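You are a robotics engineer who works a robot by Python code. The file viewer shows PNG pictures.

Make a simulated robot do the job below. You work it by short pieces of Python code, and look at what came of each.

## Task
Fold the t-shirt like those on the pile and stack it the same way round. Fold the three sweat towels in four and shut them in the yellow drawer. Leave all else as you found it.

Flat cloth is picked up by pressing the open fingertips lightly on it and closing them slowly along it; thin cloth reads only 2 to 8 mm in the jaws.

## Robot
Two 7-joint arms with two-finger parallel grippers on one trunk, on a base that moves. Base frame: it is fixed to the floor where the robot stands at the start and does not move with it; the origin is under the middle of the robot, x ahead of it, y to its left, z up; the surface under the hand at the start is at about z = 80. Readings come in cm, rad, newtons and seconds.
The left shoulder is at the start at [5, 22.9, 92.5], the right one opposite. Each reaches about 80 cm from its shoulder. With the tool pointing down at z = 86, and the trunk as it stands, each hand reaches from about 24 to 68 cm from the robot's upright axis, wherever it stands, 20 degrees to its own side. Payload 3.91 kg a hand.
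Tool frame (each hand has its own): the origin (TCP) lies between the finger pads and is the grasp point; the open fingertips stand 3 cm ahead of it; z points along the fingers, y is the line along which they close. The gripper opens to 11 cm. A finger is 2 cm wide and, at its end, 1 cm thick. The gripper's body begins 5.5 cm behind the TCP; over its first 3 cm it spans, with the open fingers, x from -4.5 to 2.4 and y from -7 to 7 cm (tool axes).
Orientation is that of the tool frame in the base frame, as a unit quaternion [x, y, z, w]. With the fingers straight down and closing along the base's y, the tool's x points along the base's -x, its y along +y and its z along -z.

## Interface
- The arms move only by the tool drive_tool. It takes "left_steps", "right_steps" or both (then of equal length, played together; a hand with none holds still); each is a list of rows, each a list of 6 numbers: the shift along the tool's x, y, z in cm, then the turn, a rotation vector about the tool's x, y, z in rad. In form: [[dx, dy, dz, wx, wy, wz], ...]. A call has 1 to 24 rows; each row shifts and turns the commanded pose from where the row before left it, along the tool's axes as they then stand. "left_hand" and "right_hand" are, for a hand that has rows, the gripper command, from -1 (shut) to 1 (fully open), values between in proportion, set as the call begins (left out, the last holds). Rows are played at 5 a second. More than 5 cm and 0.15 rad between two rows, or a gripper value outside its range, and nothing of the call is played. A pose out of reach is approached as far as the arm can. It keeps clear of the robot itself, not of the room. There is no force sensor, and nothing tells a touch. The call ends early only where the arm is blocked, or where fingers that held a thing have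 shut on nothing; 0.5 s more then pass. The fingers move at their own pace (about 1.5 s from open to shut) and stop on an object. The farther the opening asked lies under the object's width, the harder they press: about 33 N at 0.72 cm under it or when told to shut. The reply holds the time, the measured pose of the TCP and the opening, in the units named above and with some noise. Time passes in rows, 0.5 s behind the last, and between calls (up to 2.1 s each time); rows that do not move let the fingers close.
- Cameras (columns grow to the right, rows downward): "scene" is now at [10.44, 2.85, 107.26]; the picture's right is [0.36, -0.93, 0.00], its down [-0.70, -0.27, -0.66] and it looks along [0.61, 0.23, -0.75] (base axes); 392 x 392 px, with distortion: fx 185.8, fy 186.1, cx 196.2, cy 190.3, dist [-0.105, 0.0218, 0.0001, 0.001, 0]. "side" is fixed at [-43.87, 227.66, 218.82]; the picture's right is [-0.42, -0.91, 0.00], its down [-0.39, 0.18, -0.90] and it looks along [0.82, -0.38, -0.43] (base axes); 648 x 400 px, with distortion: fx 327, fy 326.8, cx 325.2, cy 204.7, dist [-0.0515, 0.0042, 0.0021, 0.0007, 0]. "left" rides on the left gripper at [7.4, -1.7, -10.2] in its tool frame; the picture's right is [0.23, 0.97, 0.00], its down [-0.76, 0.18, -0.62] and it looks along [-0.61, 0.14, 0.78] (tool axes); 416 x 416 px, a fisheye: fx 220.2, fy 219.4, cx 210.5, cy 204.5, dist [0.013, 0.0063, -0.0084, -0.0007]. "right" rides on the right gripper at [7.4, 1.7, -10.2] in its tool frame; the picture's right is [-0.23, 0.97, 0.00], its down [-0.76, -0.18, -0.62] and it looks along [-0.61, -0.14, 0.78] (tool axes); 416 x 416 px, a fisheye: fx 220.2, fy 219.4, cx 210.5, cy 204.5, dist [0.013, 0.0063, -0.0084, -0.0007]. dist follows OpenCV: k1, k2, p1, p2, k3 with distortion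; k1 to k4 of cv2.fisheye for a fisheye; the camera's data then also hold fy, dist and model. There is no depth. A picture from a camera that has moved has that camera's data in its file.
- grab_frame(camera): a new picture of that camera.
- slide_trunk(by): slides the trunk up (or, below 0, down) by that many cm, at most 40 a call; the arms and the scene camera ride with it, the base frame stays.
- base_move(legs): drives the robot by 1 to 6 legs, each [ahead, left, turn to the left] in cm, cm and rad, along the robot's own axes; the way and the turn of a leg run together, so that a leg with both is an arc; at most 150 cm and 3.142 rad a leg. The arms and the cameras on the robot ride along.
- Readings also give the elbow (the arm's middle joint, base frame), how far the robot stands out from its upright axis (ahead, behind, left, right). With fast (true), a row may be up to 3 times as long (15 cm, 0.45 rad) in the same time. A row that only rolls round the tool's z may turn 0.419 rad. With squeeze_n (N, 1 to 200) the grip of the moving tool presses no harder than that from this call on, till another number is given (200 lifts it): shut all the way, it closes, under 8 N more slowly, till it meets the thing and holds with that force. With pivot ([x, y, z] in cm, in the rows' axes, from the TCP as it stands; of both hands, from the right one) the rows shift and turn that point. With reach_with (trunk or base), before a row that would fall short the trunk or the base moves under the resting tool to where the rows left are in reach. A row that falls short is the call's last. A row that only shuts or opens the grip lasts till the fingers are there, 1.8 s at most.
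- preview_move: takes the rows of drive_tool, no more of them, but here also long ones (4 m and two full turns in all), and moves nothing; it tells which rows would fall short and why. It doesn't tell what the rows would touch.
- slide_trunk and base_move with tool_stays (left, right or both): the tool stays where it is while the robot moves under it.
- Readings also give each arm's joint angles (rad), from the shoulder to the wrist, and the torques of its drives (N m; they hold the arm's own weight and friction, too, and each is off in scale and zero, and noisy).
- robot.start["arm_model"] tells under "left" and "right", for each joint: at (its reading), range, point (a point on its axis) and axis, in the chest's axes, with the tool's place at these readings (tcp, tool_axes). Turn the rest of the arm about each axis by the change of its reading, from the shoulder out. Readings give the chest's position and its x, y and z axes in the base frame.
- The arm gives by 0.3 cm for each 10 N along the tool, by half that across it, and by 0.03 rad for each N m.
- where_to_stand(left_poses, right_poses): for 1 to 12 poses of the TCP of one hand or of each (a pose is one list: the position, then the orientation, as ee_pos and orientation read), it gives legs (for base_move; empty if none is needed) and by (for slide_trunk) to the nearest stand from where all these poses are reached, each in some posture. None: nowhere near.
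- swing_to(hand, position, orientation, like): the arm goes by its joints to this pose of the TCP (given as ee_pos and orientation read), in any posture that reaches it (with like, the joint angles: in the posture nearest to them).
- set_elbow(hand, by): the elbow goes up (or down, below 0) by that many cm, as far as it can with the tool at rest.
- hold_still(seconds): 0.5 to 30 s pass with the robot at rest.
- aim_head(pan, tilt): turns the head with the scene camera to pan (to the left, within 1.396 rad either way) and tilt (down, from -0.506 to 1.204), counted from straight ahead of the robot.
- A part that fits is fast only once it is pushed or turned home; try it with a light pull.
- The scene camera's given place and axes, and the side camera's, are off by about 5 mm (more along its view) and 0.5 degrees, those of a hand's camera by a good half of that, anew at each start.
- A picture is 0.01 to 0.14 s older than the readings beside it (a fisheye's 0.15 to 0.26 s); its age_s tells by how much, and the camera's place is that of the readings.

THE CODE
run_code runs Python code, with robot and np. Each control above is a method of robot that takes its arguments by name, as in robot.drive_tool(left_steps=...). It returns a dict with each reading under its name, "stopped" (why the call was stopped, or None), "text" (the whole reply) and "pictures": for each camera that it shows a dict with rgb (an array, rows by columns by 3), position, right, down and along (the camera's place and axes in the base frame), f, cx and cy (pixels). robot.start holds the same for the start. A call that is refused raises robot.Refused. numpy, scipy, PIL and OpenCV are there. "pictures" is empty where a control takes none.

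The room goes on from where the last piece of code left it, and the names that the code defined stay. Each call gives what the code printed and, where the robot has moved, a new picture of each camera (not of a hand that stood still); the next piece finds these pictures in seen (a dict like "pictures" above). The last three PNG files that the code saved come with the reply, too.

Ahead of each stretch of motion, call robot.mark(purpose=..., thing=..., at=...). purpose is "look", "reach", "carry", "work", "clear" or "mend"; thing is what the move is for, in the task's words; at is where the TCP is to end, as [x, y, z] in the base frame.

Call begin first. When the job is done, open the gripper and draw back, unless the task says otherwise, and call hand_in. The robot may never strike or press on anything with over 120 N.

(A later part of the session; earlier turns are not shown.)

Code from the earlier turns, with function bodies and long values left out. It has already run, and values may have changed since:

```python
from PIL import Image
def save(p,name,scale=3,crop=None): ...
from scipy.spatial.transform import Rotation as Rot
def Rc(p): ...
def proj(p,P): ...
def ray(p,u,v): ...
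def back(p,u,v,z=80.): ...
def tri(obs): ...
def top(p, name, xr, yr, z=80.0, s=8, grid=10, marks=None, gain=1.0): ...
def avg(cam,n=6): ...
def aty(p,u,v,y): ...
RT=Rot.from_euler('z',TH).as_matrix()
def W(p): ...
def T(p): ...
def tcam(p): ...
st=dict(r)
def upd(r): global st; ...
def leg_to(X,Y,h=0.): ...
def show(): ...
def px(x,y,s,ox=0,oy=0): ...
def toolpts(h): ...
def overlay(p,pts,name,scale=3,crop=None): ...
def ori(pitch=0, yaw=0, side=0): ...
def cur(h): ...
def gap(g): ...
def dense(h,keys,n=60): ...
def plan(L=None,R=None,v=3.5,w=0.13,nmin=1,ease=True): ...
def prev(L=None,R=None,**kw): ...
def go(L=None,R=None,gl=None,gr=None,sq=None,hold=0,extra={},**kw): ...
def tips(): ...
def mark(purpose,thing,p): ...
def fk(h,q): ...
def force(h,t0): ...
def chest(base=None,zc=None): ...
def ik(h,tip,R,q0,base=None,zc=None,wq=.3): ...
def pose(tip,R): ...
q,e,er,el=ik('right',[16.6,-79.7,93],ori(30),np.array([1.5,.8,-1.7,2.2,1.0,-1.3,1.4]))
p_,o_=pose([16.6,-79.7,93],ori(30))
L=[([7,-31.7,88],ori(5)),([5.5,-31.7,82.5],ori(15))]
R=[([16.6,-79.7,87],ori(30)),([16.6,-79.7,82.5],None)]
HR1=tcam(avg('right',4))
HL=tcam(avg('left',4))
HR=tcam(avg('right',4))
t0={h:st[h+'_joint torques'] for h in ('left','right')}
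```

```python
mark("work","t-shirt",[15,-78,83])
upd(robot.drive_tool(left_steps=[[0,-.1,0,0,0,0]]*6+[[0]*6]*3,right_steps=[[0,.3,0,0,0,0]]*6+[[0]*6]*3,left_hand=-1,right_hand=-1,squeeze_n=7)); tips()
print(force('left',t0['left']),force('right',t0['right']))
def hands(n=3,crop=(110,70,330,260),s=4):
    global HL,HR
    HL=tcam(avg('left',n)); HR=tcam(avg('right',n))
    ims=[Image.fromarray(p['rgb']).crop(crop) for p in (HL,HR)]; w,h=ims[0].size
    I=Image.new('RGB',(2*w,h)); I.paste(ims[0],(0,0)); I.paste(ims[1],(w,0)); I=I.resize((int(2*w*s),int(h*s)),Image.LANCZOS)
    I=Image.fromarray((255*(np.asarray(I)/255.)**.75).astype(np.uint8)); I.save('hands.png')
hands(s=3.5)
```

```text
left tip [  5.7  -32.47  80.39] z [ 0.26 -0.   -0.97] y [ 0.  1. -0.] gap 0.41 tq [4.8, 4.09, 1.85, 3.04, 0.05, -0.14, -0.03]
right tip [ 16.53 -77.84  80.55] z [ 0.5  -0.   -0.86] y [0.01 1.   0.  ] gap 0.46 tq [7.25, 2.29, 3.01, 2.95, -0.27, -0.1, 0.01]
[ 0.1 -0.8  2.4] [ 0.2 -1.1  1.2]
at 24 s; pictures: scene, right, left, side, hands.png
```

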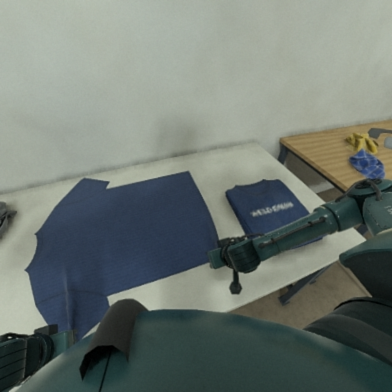

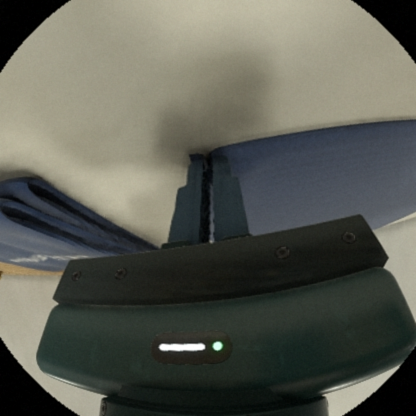

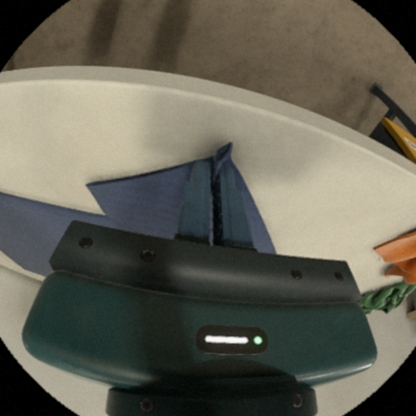

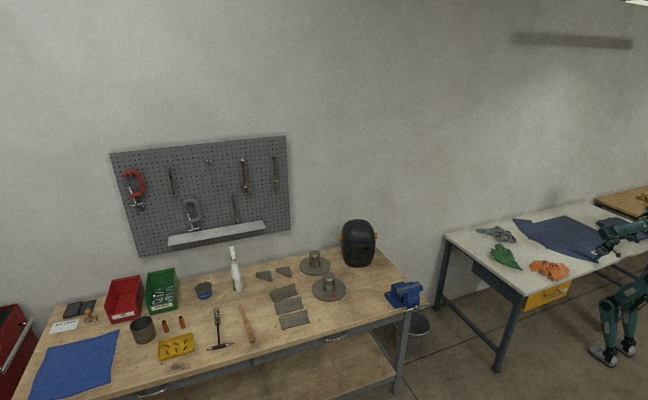

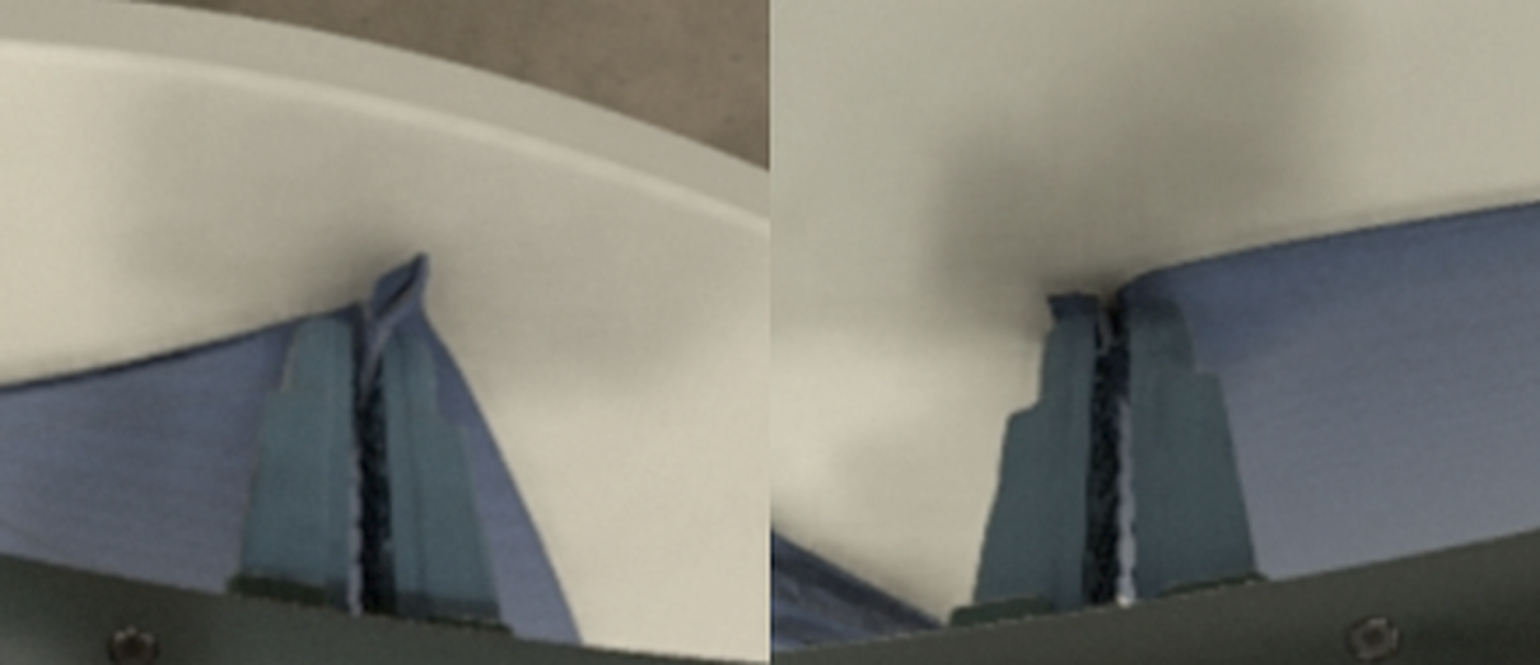

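```python
mark("carry","t-shirt",[-4,-78,85])
go([([4.7,-32.2,83],ori(15))],[([15.5,-78.2,82.6],ori(30))],gl=0,gr=0,sq=15,v=1.2); tips()
if min(st['left_finger_gap'],st['right_finger_gap'])>0.15:
    upd(robot.base_move(legs=[[-19,0,0]])); show()
    C=tcam(avg('scene',4)); top(C,'a.png',(-25,75),(-110,-5),s=10); hands(crop=(40,40,380,280),s=2.2)
```

```text
left tip [  4.7  -32.22  82.9 ] z [ 0.26  0.   -0.97] y [0. 1. 0.] gap 0.44 tq [5.12, 3.55, 2.46, 3.33, -0.07, -0.05, 0.0]
right tip [ 15.5  -78.24  82.43] z [ 0.5  -0.   -0.87] y [-0.  1. -0.] gap 0.46 tq [8.12, 2.74, 3.91, 3.43, -0.39, -0.08, -0.05]
t 27.4 base [-40.4 -58.1] -0.003 chest z 122.46
left [-15.59 -32.17  85.77] z [ 0.26  0.   -0.97] y [0.01 1.   0.01] gap 0.41 elb [-27.  -6. 117.] q [ 1.12  1.3  -2.04  2.47  0.45 -1.14  1.5 ]
right [ -5.65 -78.23  85.03] z [ 0.5   0.   -0.87] y [-0.01  1.   -0.  ] gap 0.46 elb [ -19. -106.  113.] q [ 1.08  0.97 -1.91  2.27  0.29 -1.22  1.66]
at 28 s; pictures: scene, right, left, side, a.png, hands.png
```

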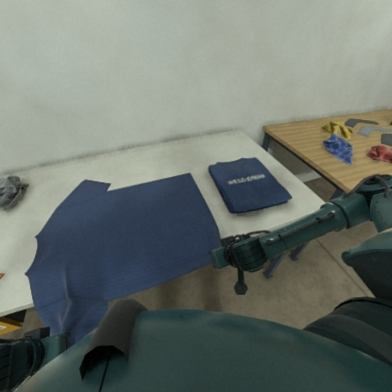

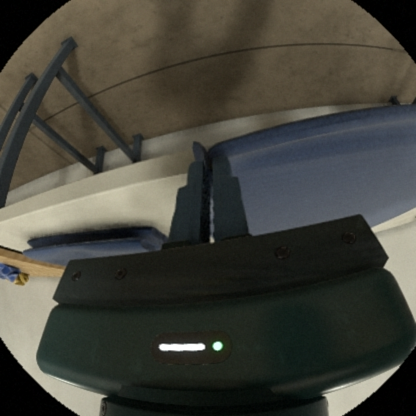

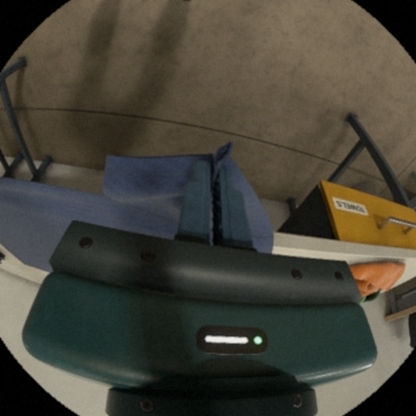

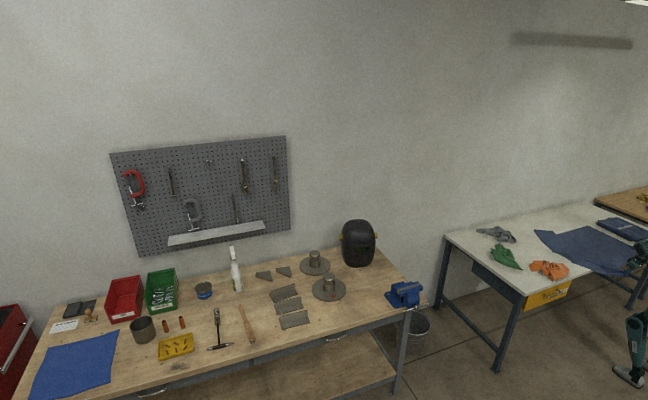

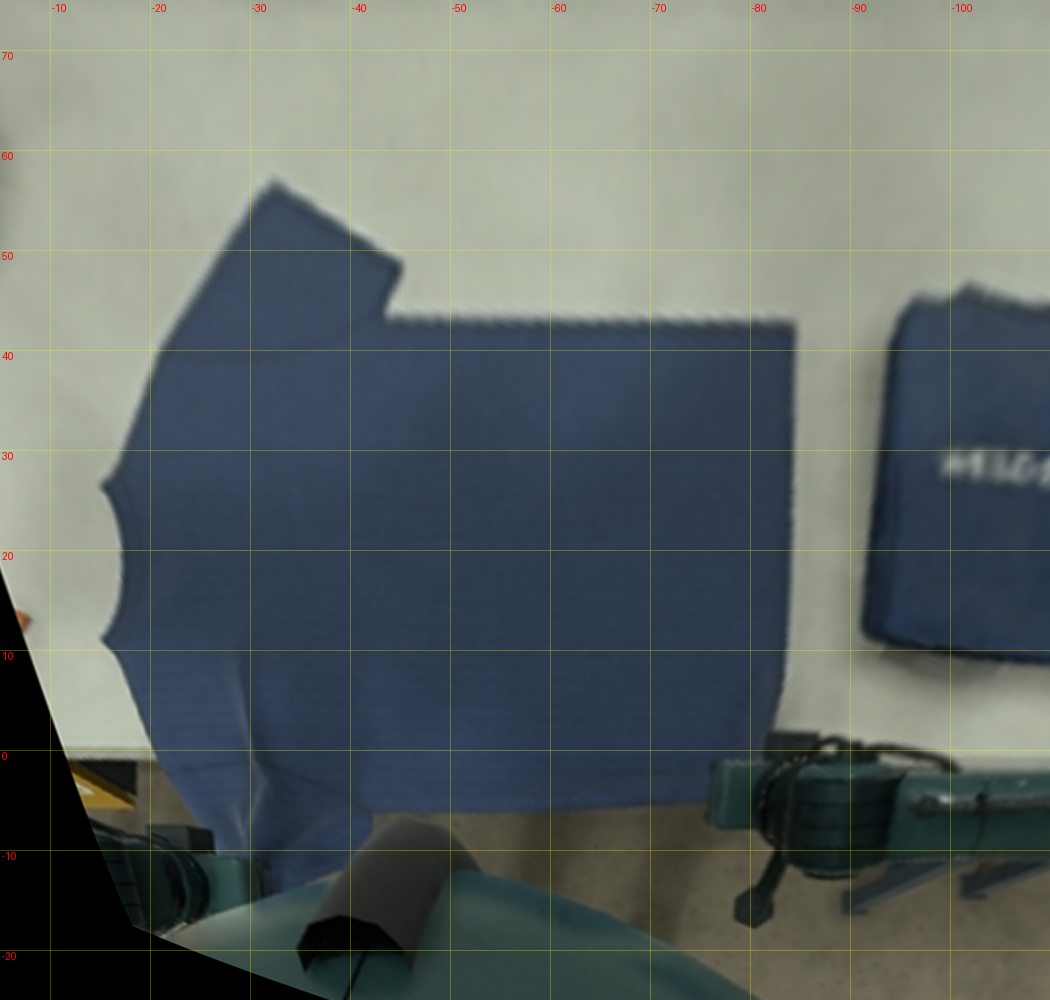

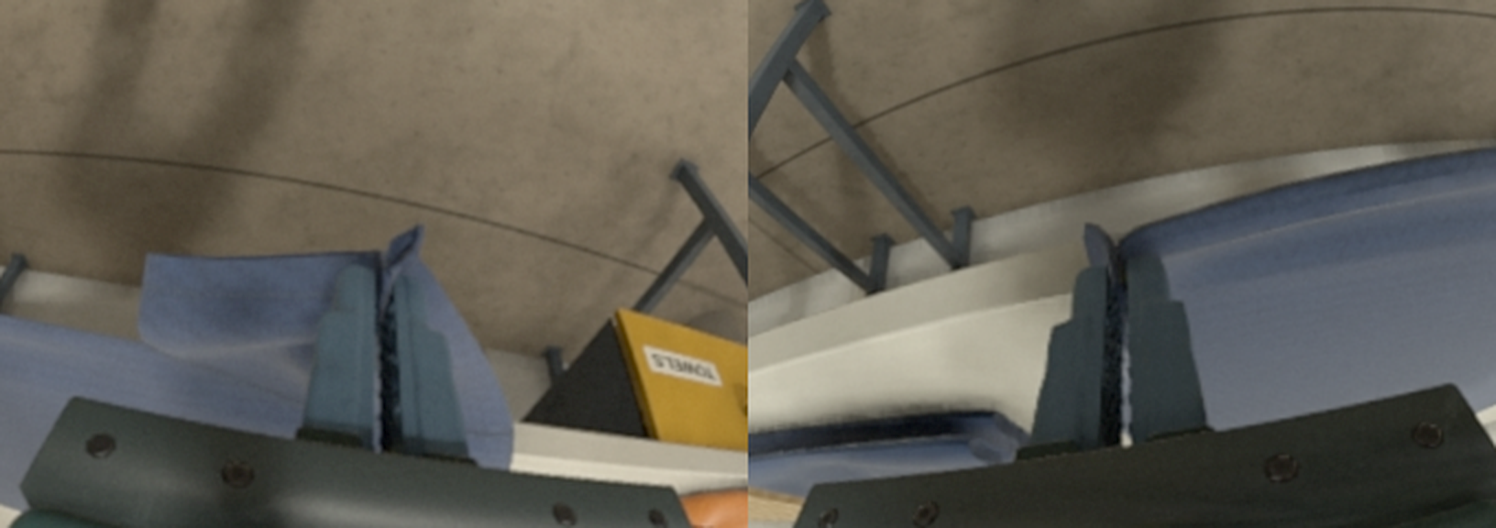

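```python
mark("work","t-shirt near side",[15,-78,85])
yl,yr=-32.2,-78.2
L=[([-9,yl,91],ori(10)),([0,yl,96.5],ori(0)),([8,yl,97],ori(-8)),([14,yl,94],ori(-15))]
R=[([-1.5,yr,85.5],ori(20)),([2.5,yr,87.5],ori(5)),([6,yr,87.7],ori(-8)),([8.7,yr,86.6],ori(-20))]
r=prev(L,R,v=2.5,w=.1)
if 'every row' in r['text']:
    go(L,R,v=2.5,w=.1)
    upd(robot.base_move(legs=[leg_to(-17.5,-56)],tool_stays='both')); show(); tips()
    L=[([20,yl,88.5],ori(-30)),([23.7,yl,83],ori(-40))]; R=[([11.5,yr,84.7],ori(-32)),([13.2,yr,82.3],ori(-40))]
    r=prev(L,R,v=2,w=.1)
    C=tcam(avg('scene',4)); save(C,'a.png',3)
```

```text
16 rows; every row is in reach
t 36.4 base [-17.7 -56. ] -0.001 chest z 122.48
left [ 14.55 -32.44  96.87] z [-0.26  0.   -0.97] y [0. 1. 0.] gap 0.41 elb [  4.  -7. 121.] q [ 1.51  1.06 -1.75  2.13  1.64 -1.51  1.06]
right [  9.35 -78.36  89.4 ] z [-0.34  0.   -0.94] y [ 0.  1. -0.] gap 0.46 elb [   4. -104.  117.] q [ 1.27  1.01 -1.79  2.15  1.5  -1.41  1.14]
left tip [ 13.79 -32.43  93.97] z [-0.26  0.   -0.97] y [0. 1. 0.] gap 0.41 tq [9.27, 0.34, 4.82, 0.74, 0.25, -0.14, 0.0]
right tip [  8.32 -78.36  86.58] z [-0.34  0.   -0.94] y [ 0.  1. -0.] gap 0.46 tq [8.05, 2.92, 4.45, 1.55, 0.31, -0.21, -0.05]
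10 rows; every row is in reach
at 37 s; pictures: scene, right, left, side, a.png
```

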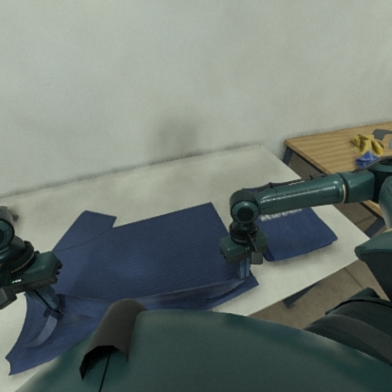

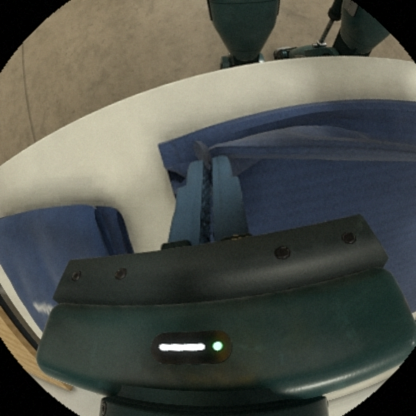

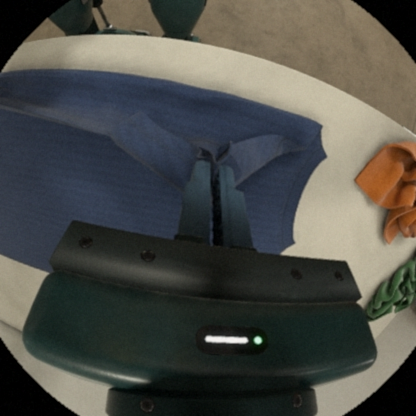

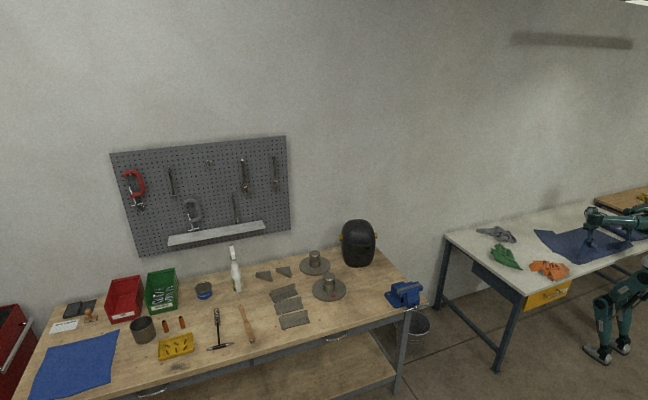

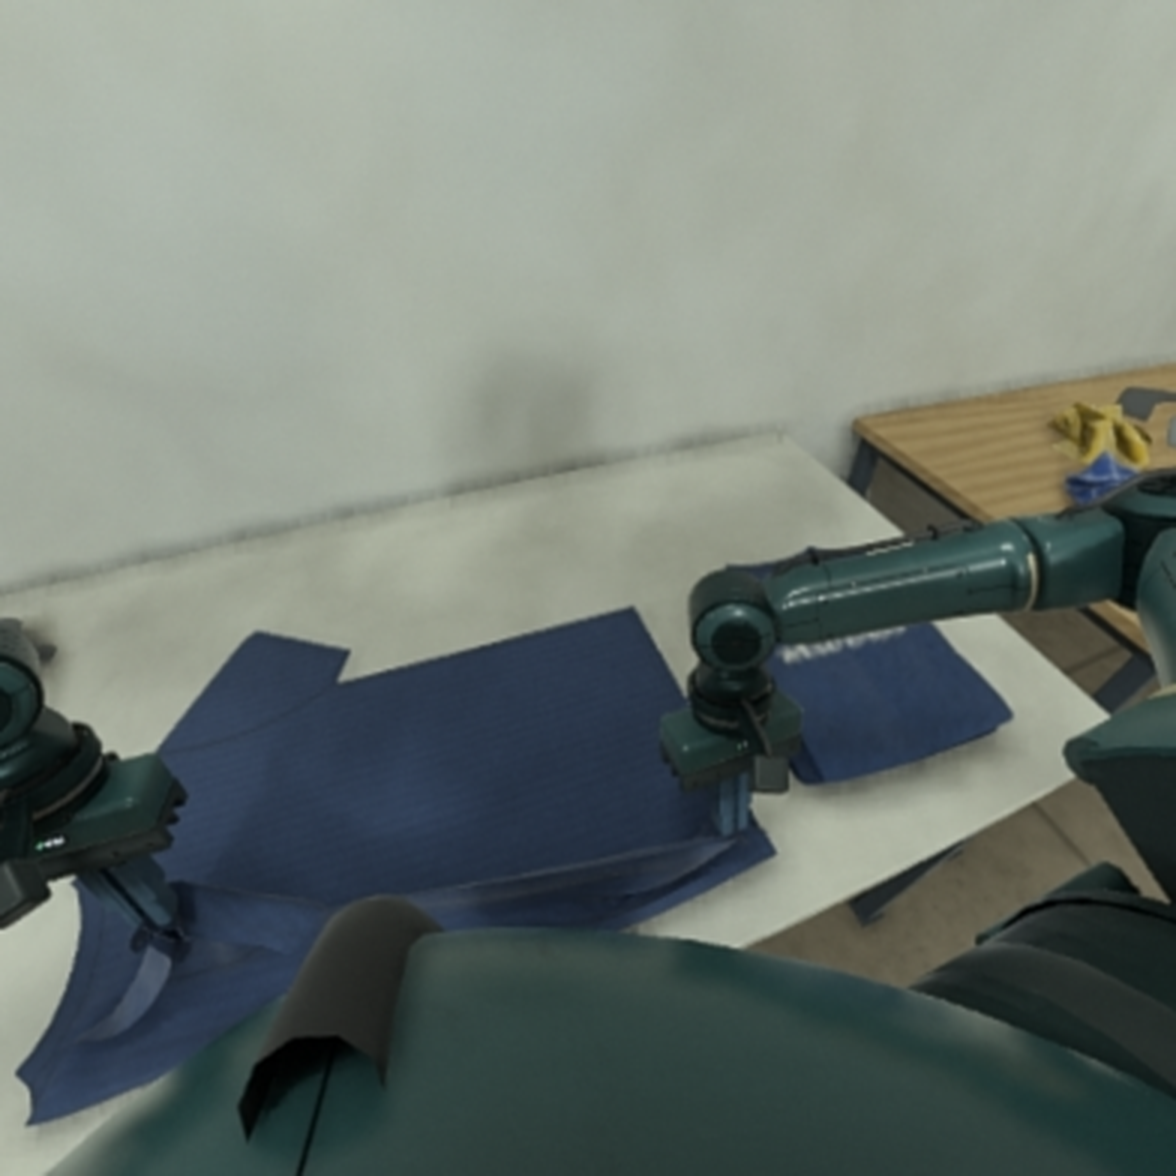

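```python
go(L,R,v=2,w=.1); tips()
def hpair(xr,yl,yr,s=14,z=80.5,grid=5,name='a.png',n=3,gain=1.3):
    global HL,HR
    HL=tcam(avg('left',n)); HR=tcam(avg('right',n))
    top(HL,'_l.png',xr,yl,z=z,s=s,grid=grid,marks=[cur('left')[0]],gain=gain); top(HR,'_r.png',xr,yr,z=z,s=s,grid=grid,marks=[cur('right')[0]],gain=gain)
    a,b=Image.open('_l.png'),Image.open('_r.png'); I=Image.new('RGB',(a.width+b.width,a.height)); I.paste(a,(0,0)); I.paste(b,(a.width,0)); I.save(name)
    import os; os.remove('_l.png'); os.remove('_r.png')
hpair((-3,37),(-58,-8),(-92,-50))
hands(crop=(40,40,380,280),s=2.2)
```

```text
left tip [ 23.7  -32.27  83.01] z [-0.64 -0.   -0.77] y [ 0.  1. -0.] gap 0.44 tq [14.46, 2.02, 3.83, 0.36, 0.21, -0.44, 0.07]
right tip [ 13.21 -78.24  82.3 ] z [-0.64  0.   -0.77] y [0. 1. 0.] gap 0.44 tq [11.27, 2.32, 4.77, 1.19, 0.29, -0.28, 0.05]
at 39 s; pictures: scene, right, left, side, a.png, hands.png
```

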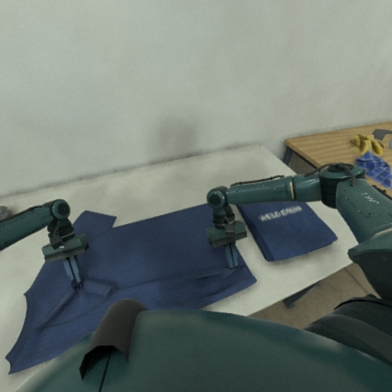

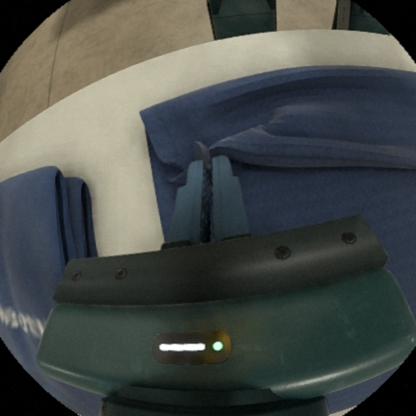

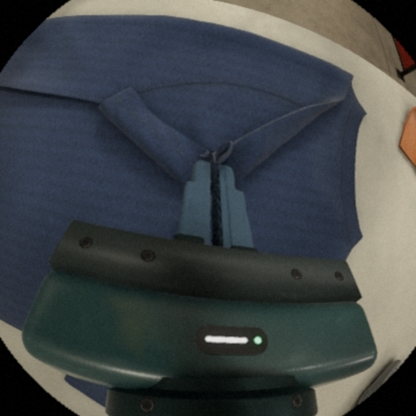

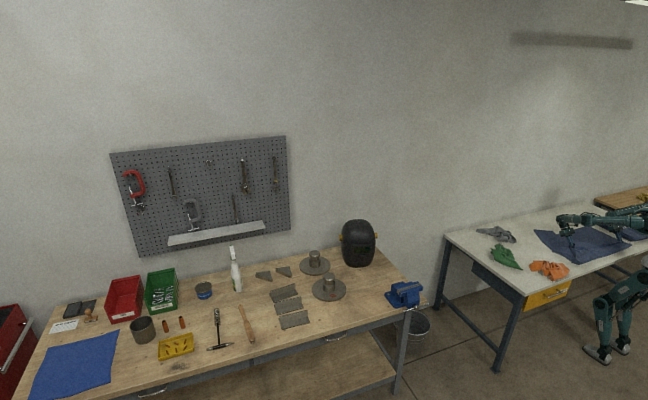

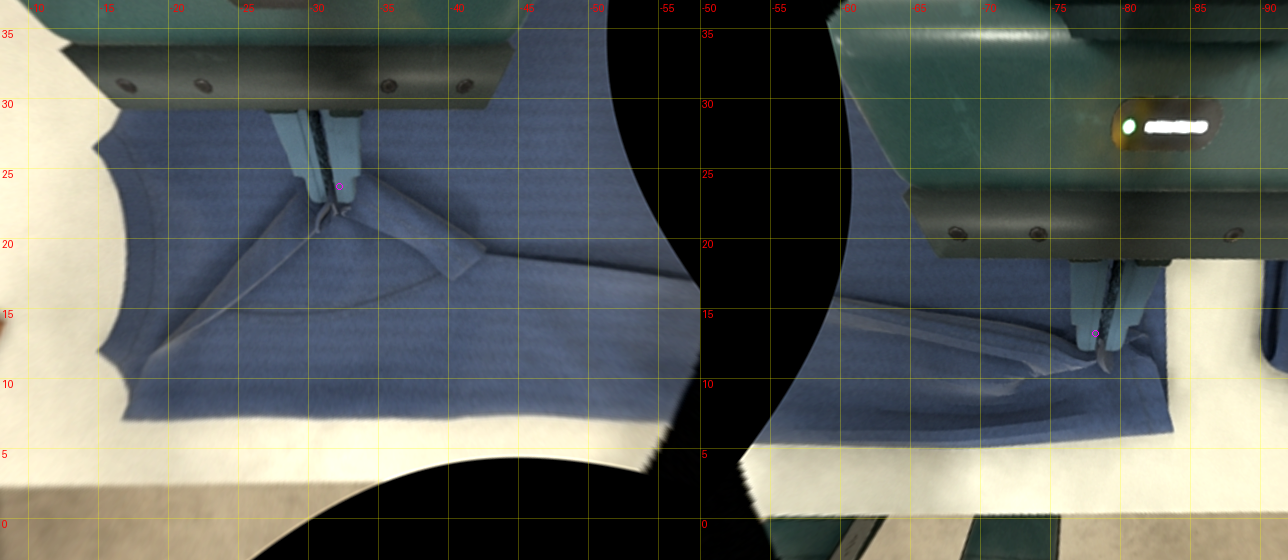

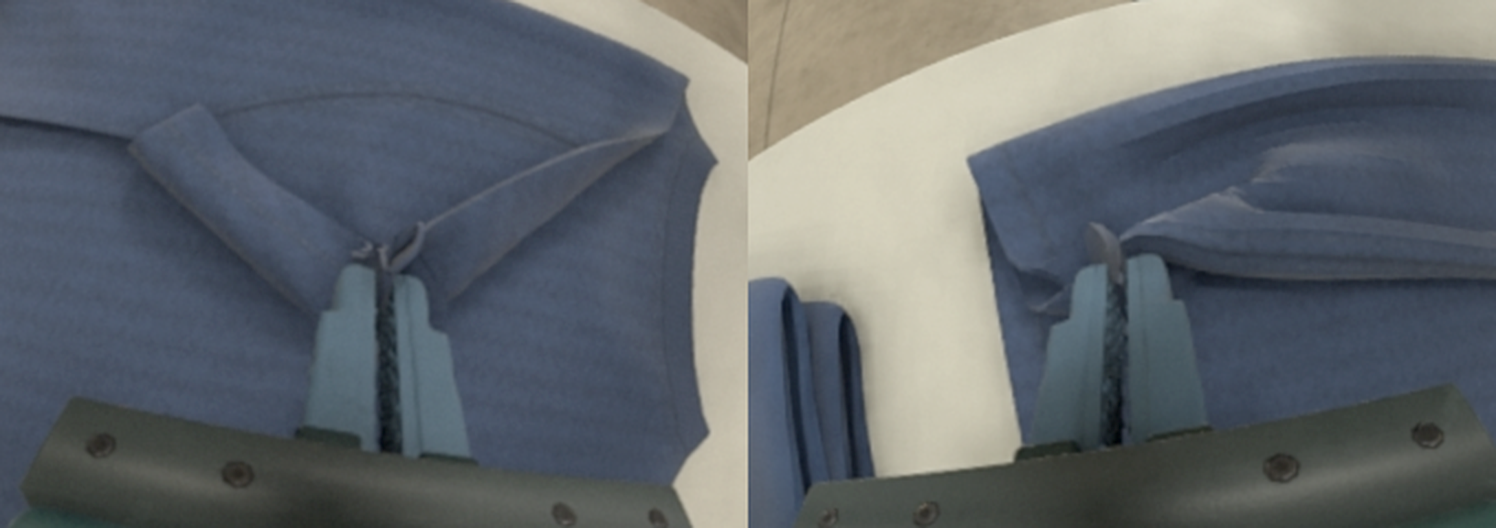

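```python
mark("clear","t-shirt near side",[15,-78,90])
go([([24.2,yl,83.2],ori(-40))],[([13.7,yr,82.5],ori(-40))],gl=4,gr=4,nmin=3,ease=False)
mark("reach","t-shirt far side",[41,-80,87])
L=[([28,yl,90],ori(-20)),([42,-32.5,92],ori(15)),([52,-33,86],ori(33))]
R=[([17,yr,89],ori(-25)),([30,-80,91],ori(-5,25)),([40.5,-82,86],ori(0,90))]
r=prev(L,R)
R2=[([17,yr,89],ori(-25)),([30,-80,91],ori(-5,-25)),([40.5,-82,86],ori(0,-90))]
r=prev(L,R2)
hands(crop=(40,40,380,280),s=2.2); show()
```

```text
18 rows; every row is in reach
18 rows; every row is in reach
t 40.5 base [-17.7 -56. ] -0.001 chest z 122.48
left [ 26.13 -32.17  85.48] z [-0.64  0.01 -0.77] y [0.   1.   0.01] gap 4.03 elb [ 14. -20. 113.] q [ 1.25  0.5  -1.77  0.98  1.85 -1.74  0.48]
right [ 15.68 -78.18  84.81] z [-0.64 -0.   -0.77] y [-0.  1.  0.] gap 4.05 elb [ 10. -98. 113.] q [ 1.18  0.71 -1.76  1.53  1.8  -1.6   0.78]
at 41 s; pictures: scene, right, left, side, hands.png
```

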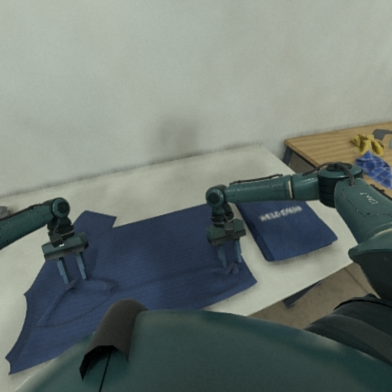

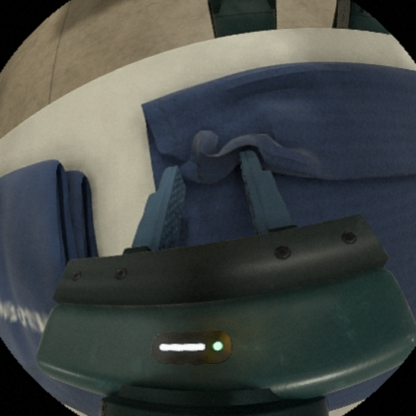

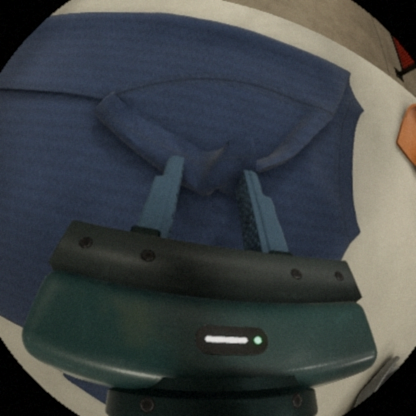

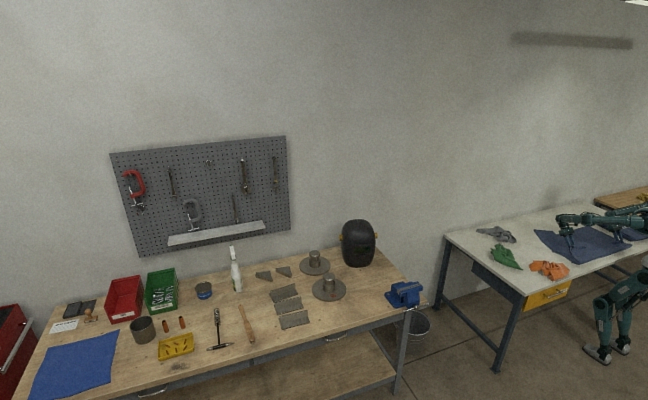

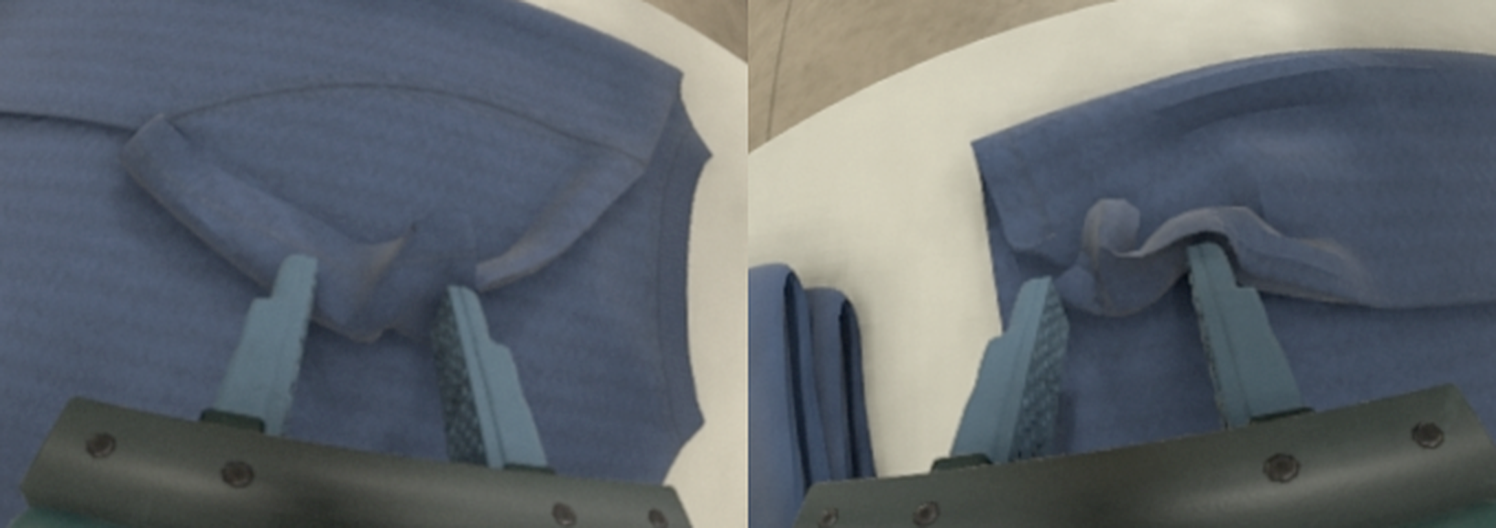

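```python
go(L,R,gl=5,gr=3.5); show(); tips()
hpair((28,62),(-50,-15),(-95,-60),s=18,z=80.2)
C=tcam(avg('scene',4)); top(C,'b.png',(-5,62),(-100,-5),s=12,gain=1.4)
```

```text
t 44.8 base [-17.7 -56. ] -0.001 chest z 122.44
left [ 50.43 -32.97  88.4 ] z [ 0.54 -0.   -0.84] y [ 0.  1. -0.] gap 5.04 elb [ 15. -21. 115.] q [ 1.33  0.48 -1.76  0.98  1.14 -0.73  0.76]
right [ 40.51 -82.    88.84] z [-0.01 -0.   -1.  ] y [-1.    0.    0.01] gap 3.63 elb [ 14. -93. 116.] q [ 1.35  0.53 -1.66  0.99  1.52 -1.3  -1.1 ]
left tip [ 52.05 -32.99  85.88] z [ 0.54 -0.   -0.84] y [ 0.  1. -0.] gap 5.04 tq [15.91, 1.19, 4.46, -0.29, -0.28, 0.43, 0.02]
right tip [ 40.49 -82.01  85.84] z [-0.01 -0.   -1.  ] y [-1.    0.    0.01] gap 3.63 tq [15.73, 1.28, 4.11, 0.31, -0.08, -0.11, -0.01]
at 45 s; pictures: scene, right, left, side, a.png, b.png
```

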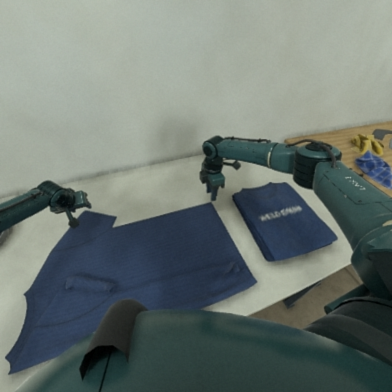

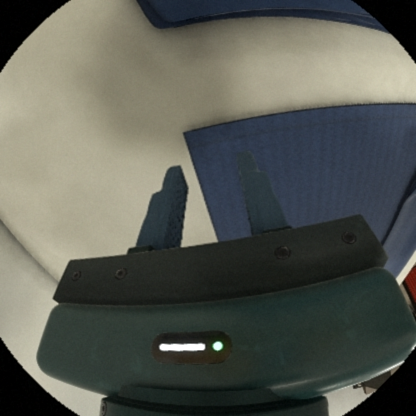

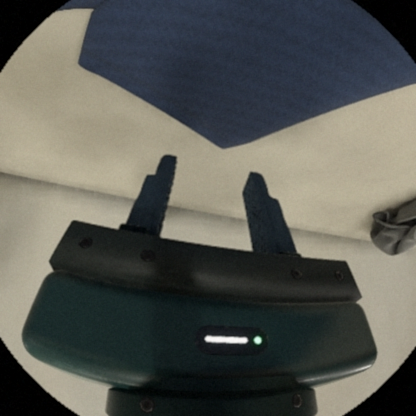

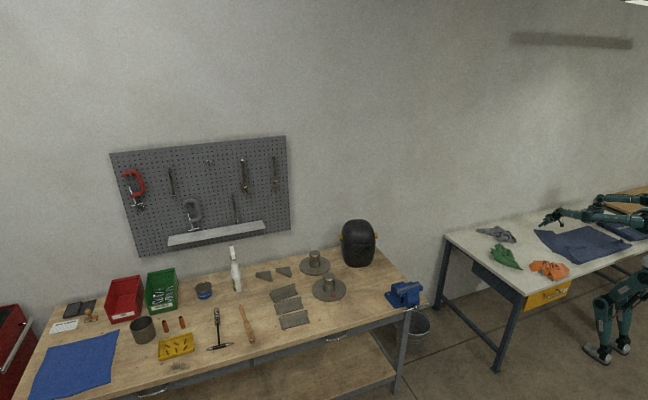

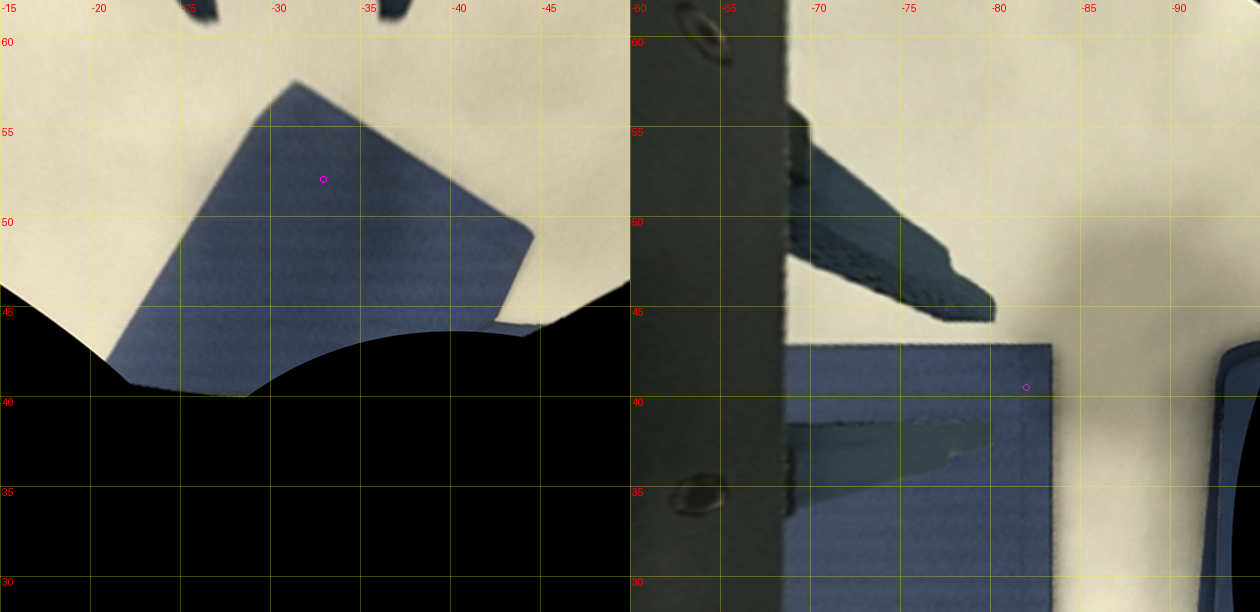

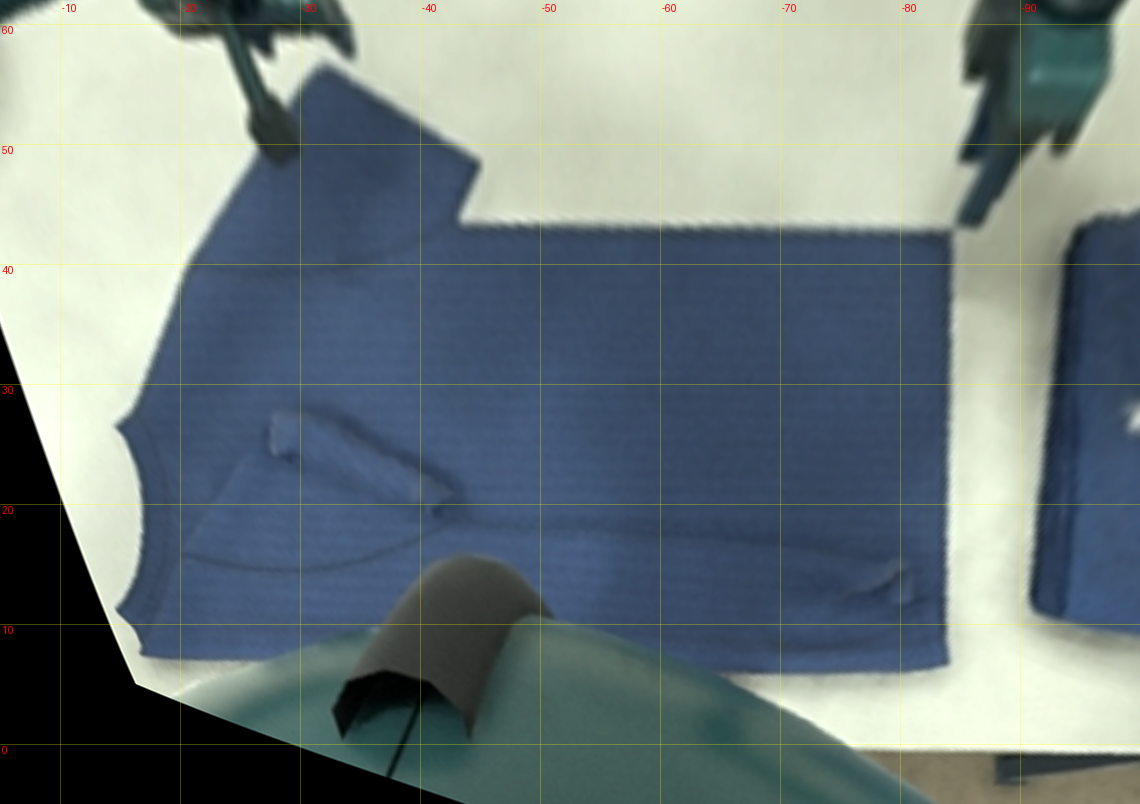

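```python
t0={h:st[h+'_joint torques'] for h in ('left','right')}
L=[([54,-32.8,82.5],ori(33)),([54.3,-32.8,80.35],None)]; R=[([40.8,-82.2,82.5],ori(0,90)),([40.8,-82.2,79.95],None)]
go(L,R,gl=4.2,v=1.5); tips(); print(force('left',t0['left']),force('right',t0['right']))
hands(s=3)
```

```text
left tip [ 54.36 -32.76  80.73] z [ 0.55 -0.   -0.84] y [0. 1. 0.] gap 4.23 tq [13.37, 0.69, 1.81, 0.04, 0.13, 0.17, 0.01]
right tip [ 40.8  -82.17  79.95] z [ 0.  0. -1.] y [-1. -0. -0.] gap 3.36 tq [14.17, 0.6, 4.12, -0.63, -0.03, 0.13, -0.04]
[-0.2  0.3  4.7] [-3.  -0.4  5. ]
at 47 s; pictures: scene, right, left, side, hands.png
```

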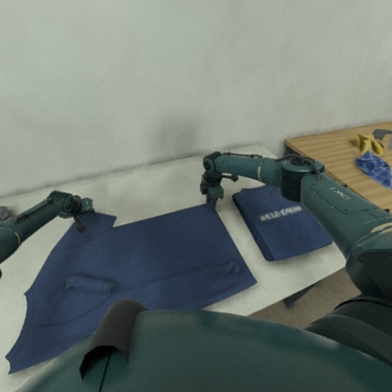

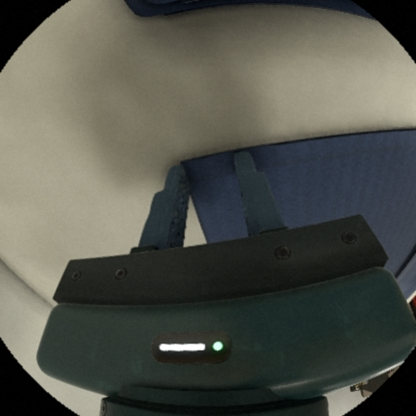

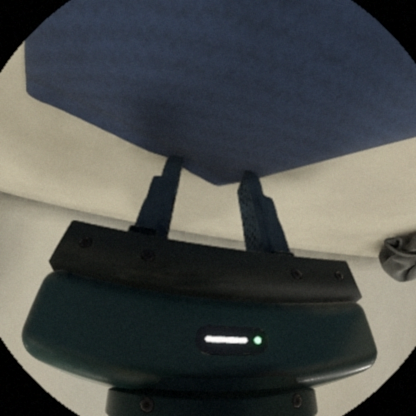

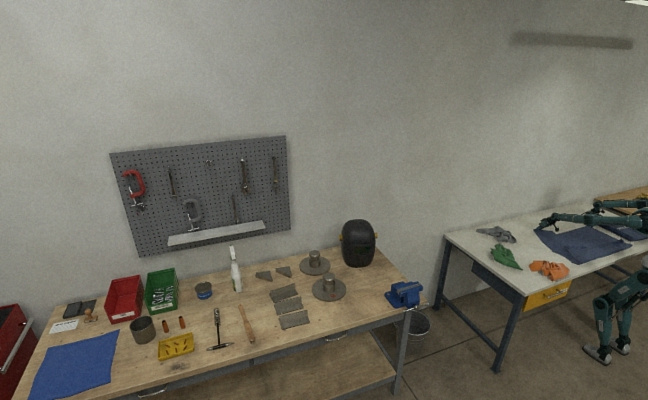

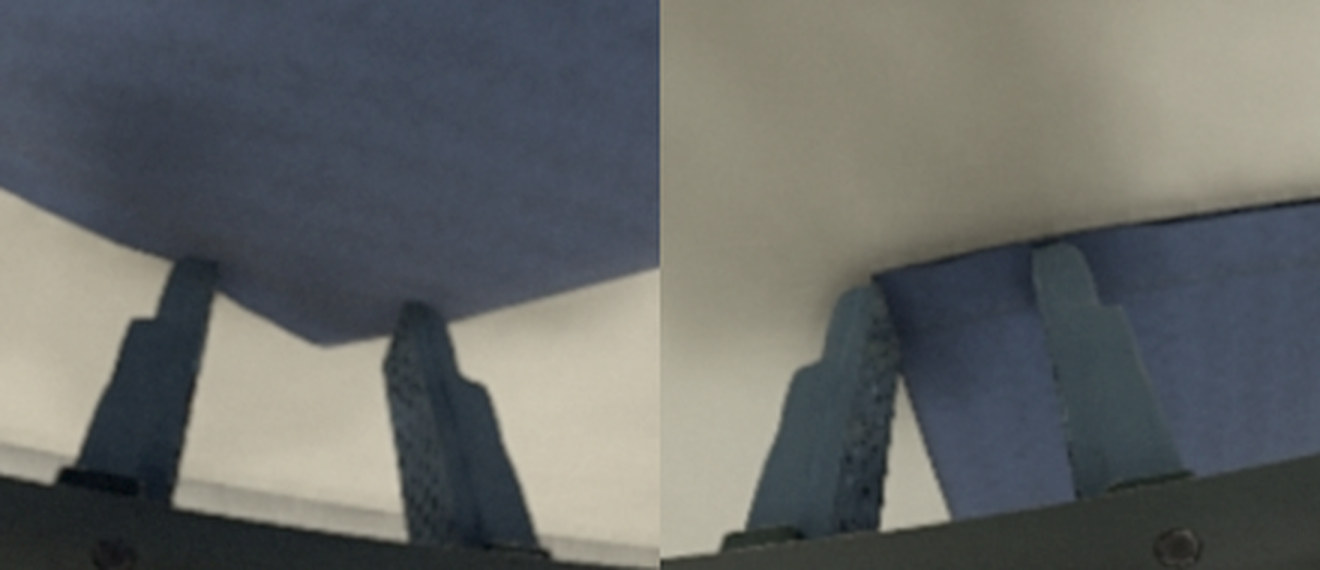

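```python
mark("work","t-shirt far side",[39,-82,83])
t1={h:st[h+'_joint torques'] for h in ('left','right')}
upd(robot.drive_tool(left_steps=[[0]*6]*9,right_steps=[[0,.1,.25,0,0,0]]+[[0,.25,0,0,0,0]]*5+[[0]*6]*3,left_hand=-1,right_hand=-1,squeeze_n=7)); tips()
print(force('left',t1['left']),force('right',t1['right']))
hands(s=3)
```

```text
left tip [ 54.42 -32.82  80.72] z [ 0.55  0.   -0.84] y [0. 1. 0.] gap 0.81 tq [12.9, 0.95, 1.83, -0.41, 0.04, -0.11, -0.02]
right tip [ 39.57 -82.17  79.9 ] z [ 0.01  0.   -1.  ] y [-1.   -0.   -0.01] gap 0.46 tq [12.98, 2.15, 3.02, 0.06, -0.01, -0.08, 0.0]
[-0.3 -0.5  0.8] [ 3.5  1.5 -0.5]
at 50 s; pictures: scene, right, left, side, hands.png
```

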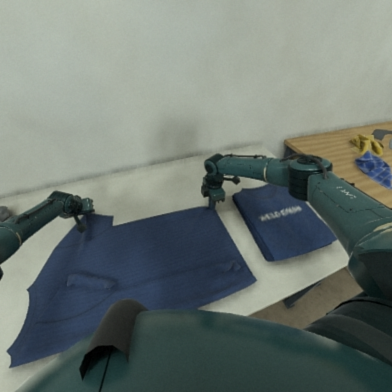

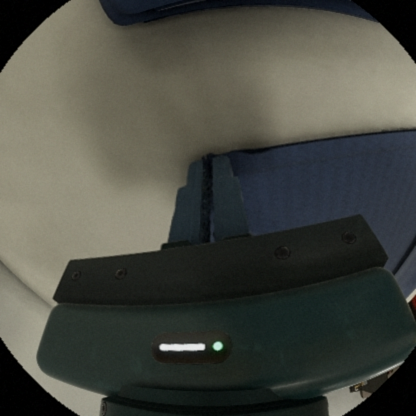

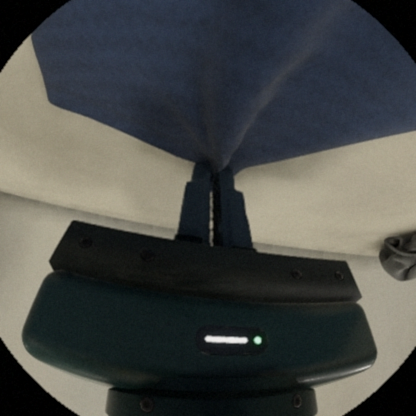

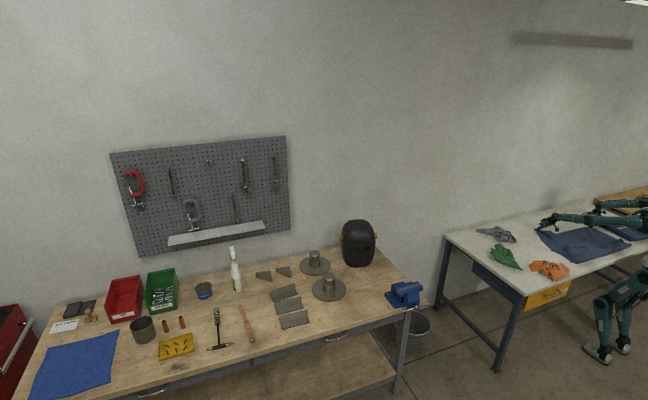

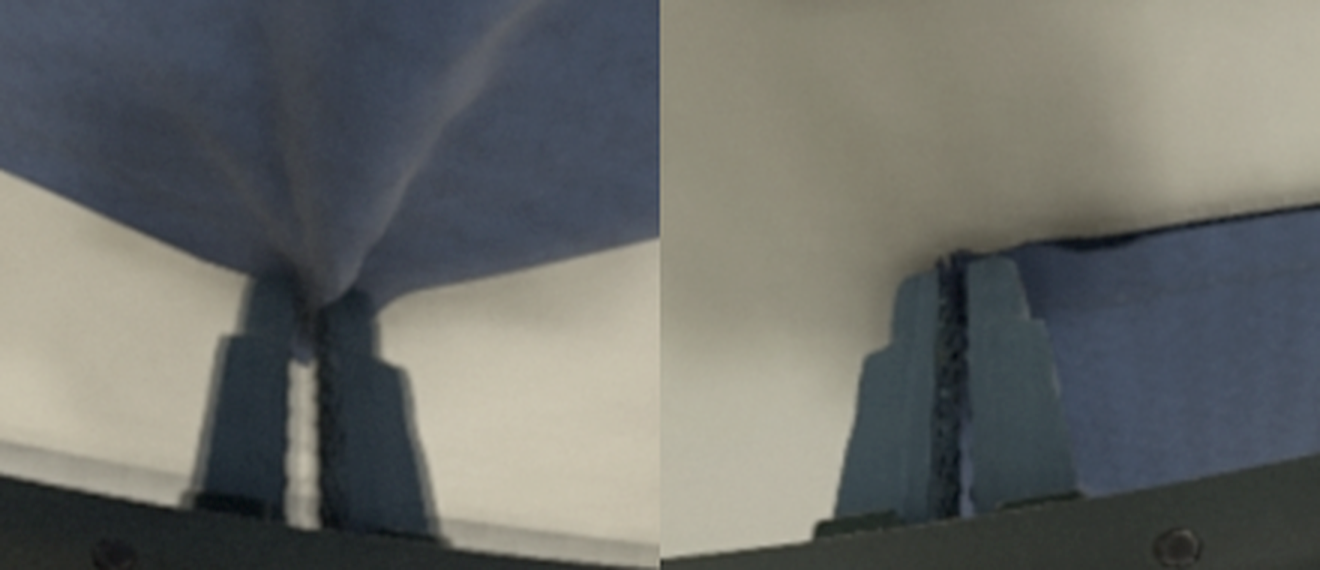

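```python
def tY(p,R): return Rot.from_euler('y',-p,degrees=True).as_matrix()@R
Rr=ori(0,90); yl,yr=-32.6,-82.2
L=[([49,yl,86.5],ori(28)),([42,yl,91.5],ori(25)),([34,yl,93.5],ori(30)),([27,yl,90.5],ori(40)),([21.5,yl,84.5],ori(50))]
R=[([38,yr,82.7],Rr),([35.8,yr,84.6],tY(8,Rr)),([33,yr,85.3],tY(20,Rr)),([30.5,yr,84.4],tY(33,Rr)),([28.3,yr,82.8],tY(45,Rr))]
r=prev(L,R,v=2.5,w=.1)
if 'every row' in r['text']:
    go(L,R,gl=0,gr=0,sq=15,v=2.5,w=.1); tips()
    C=tcam(avg('scene',4)); top(C,'b.png',(-5,50),(-100,-5),s=12,gain=1.4,grid=5,z=80.3); hands(crop=(40,40,380,280),s=2.2)
```

```text
18 rows; every row is in reach
left tip [ 21.4  -32.65  84.37] z [ 0.76 -0.   -0.65] y [-0.  1. -0.] gap 0.41 tq [6.41, 3.26, 3.3, 3.19, -0.7, -0.24, 0.04]
right tip [ 28.27 -82.14  82.58] z [ 0.7   0.   -0.71] y [-0.71  0.   -0.7 ] gap 0.35 tq [8.7, 4.39, 4.3, 2.27, -0.48, -0.09, -0.05]
at 54 s; pictures: scene, right, left, side, b.png, hands.png
```

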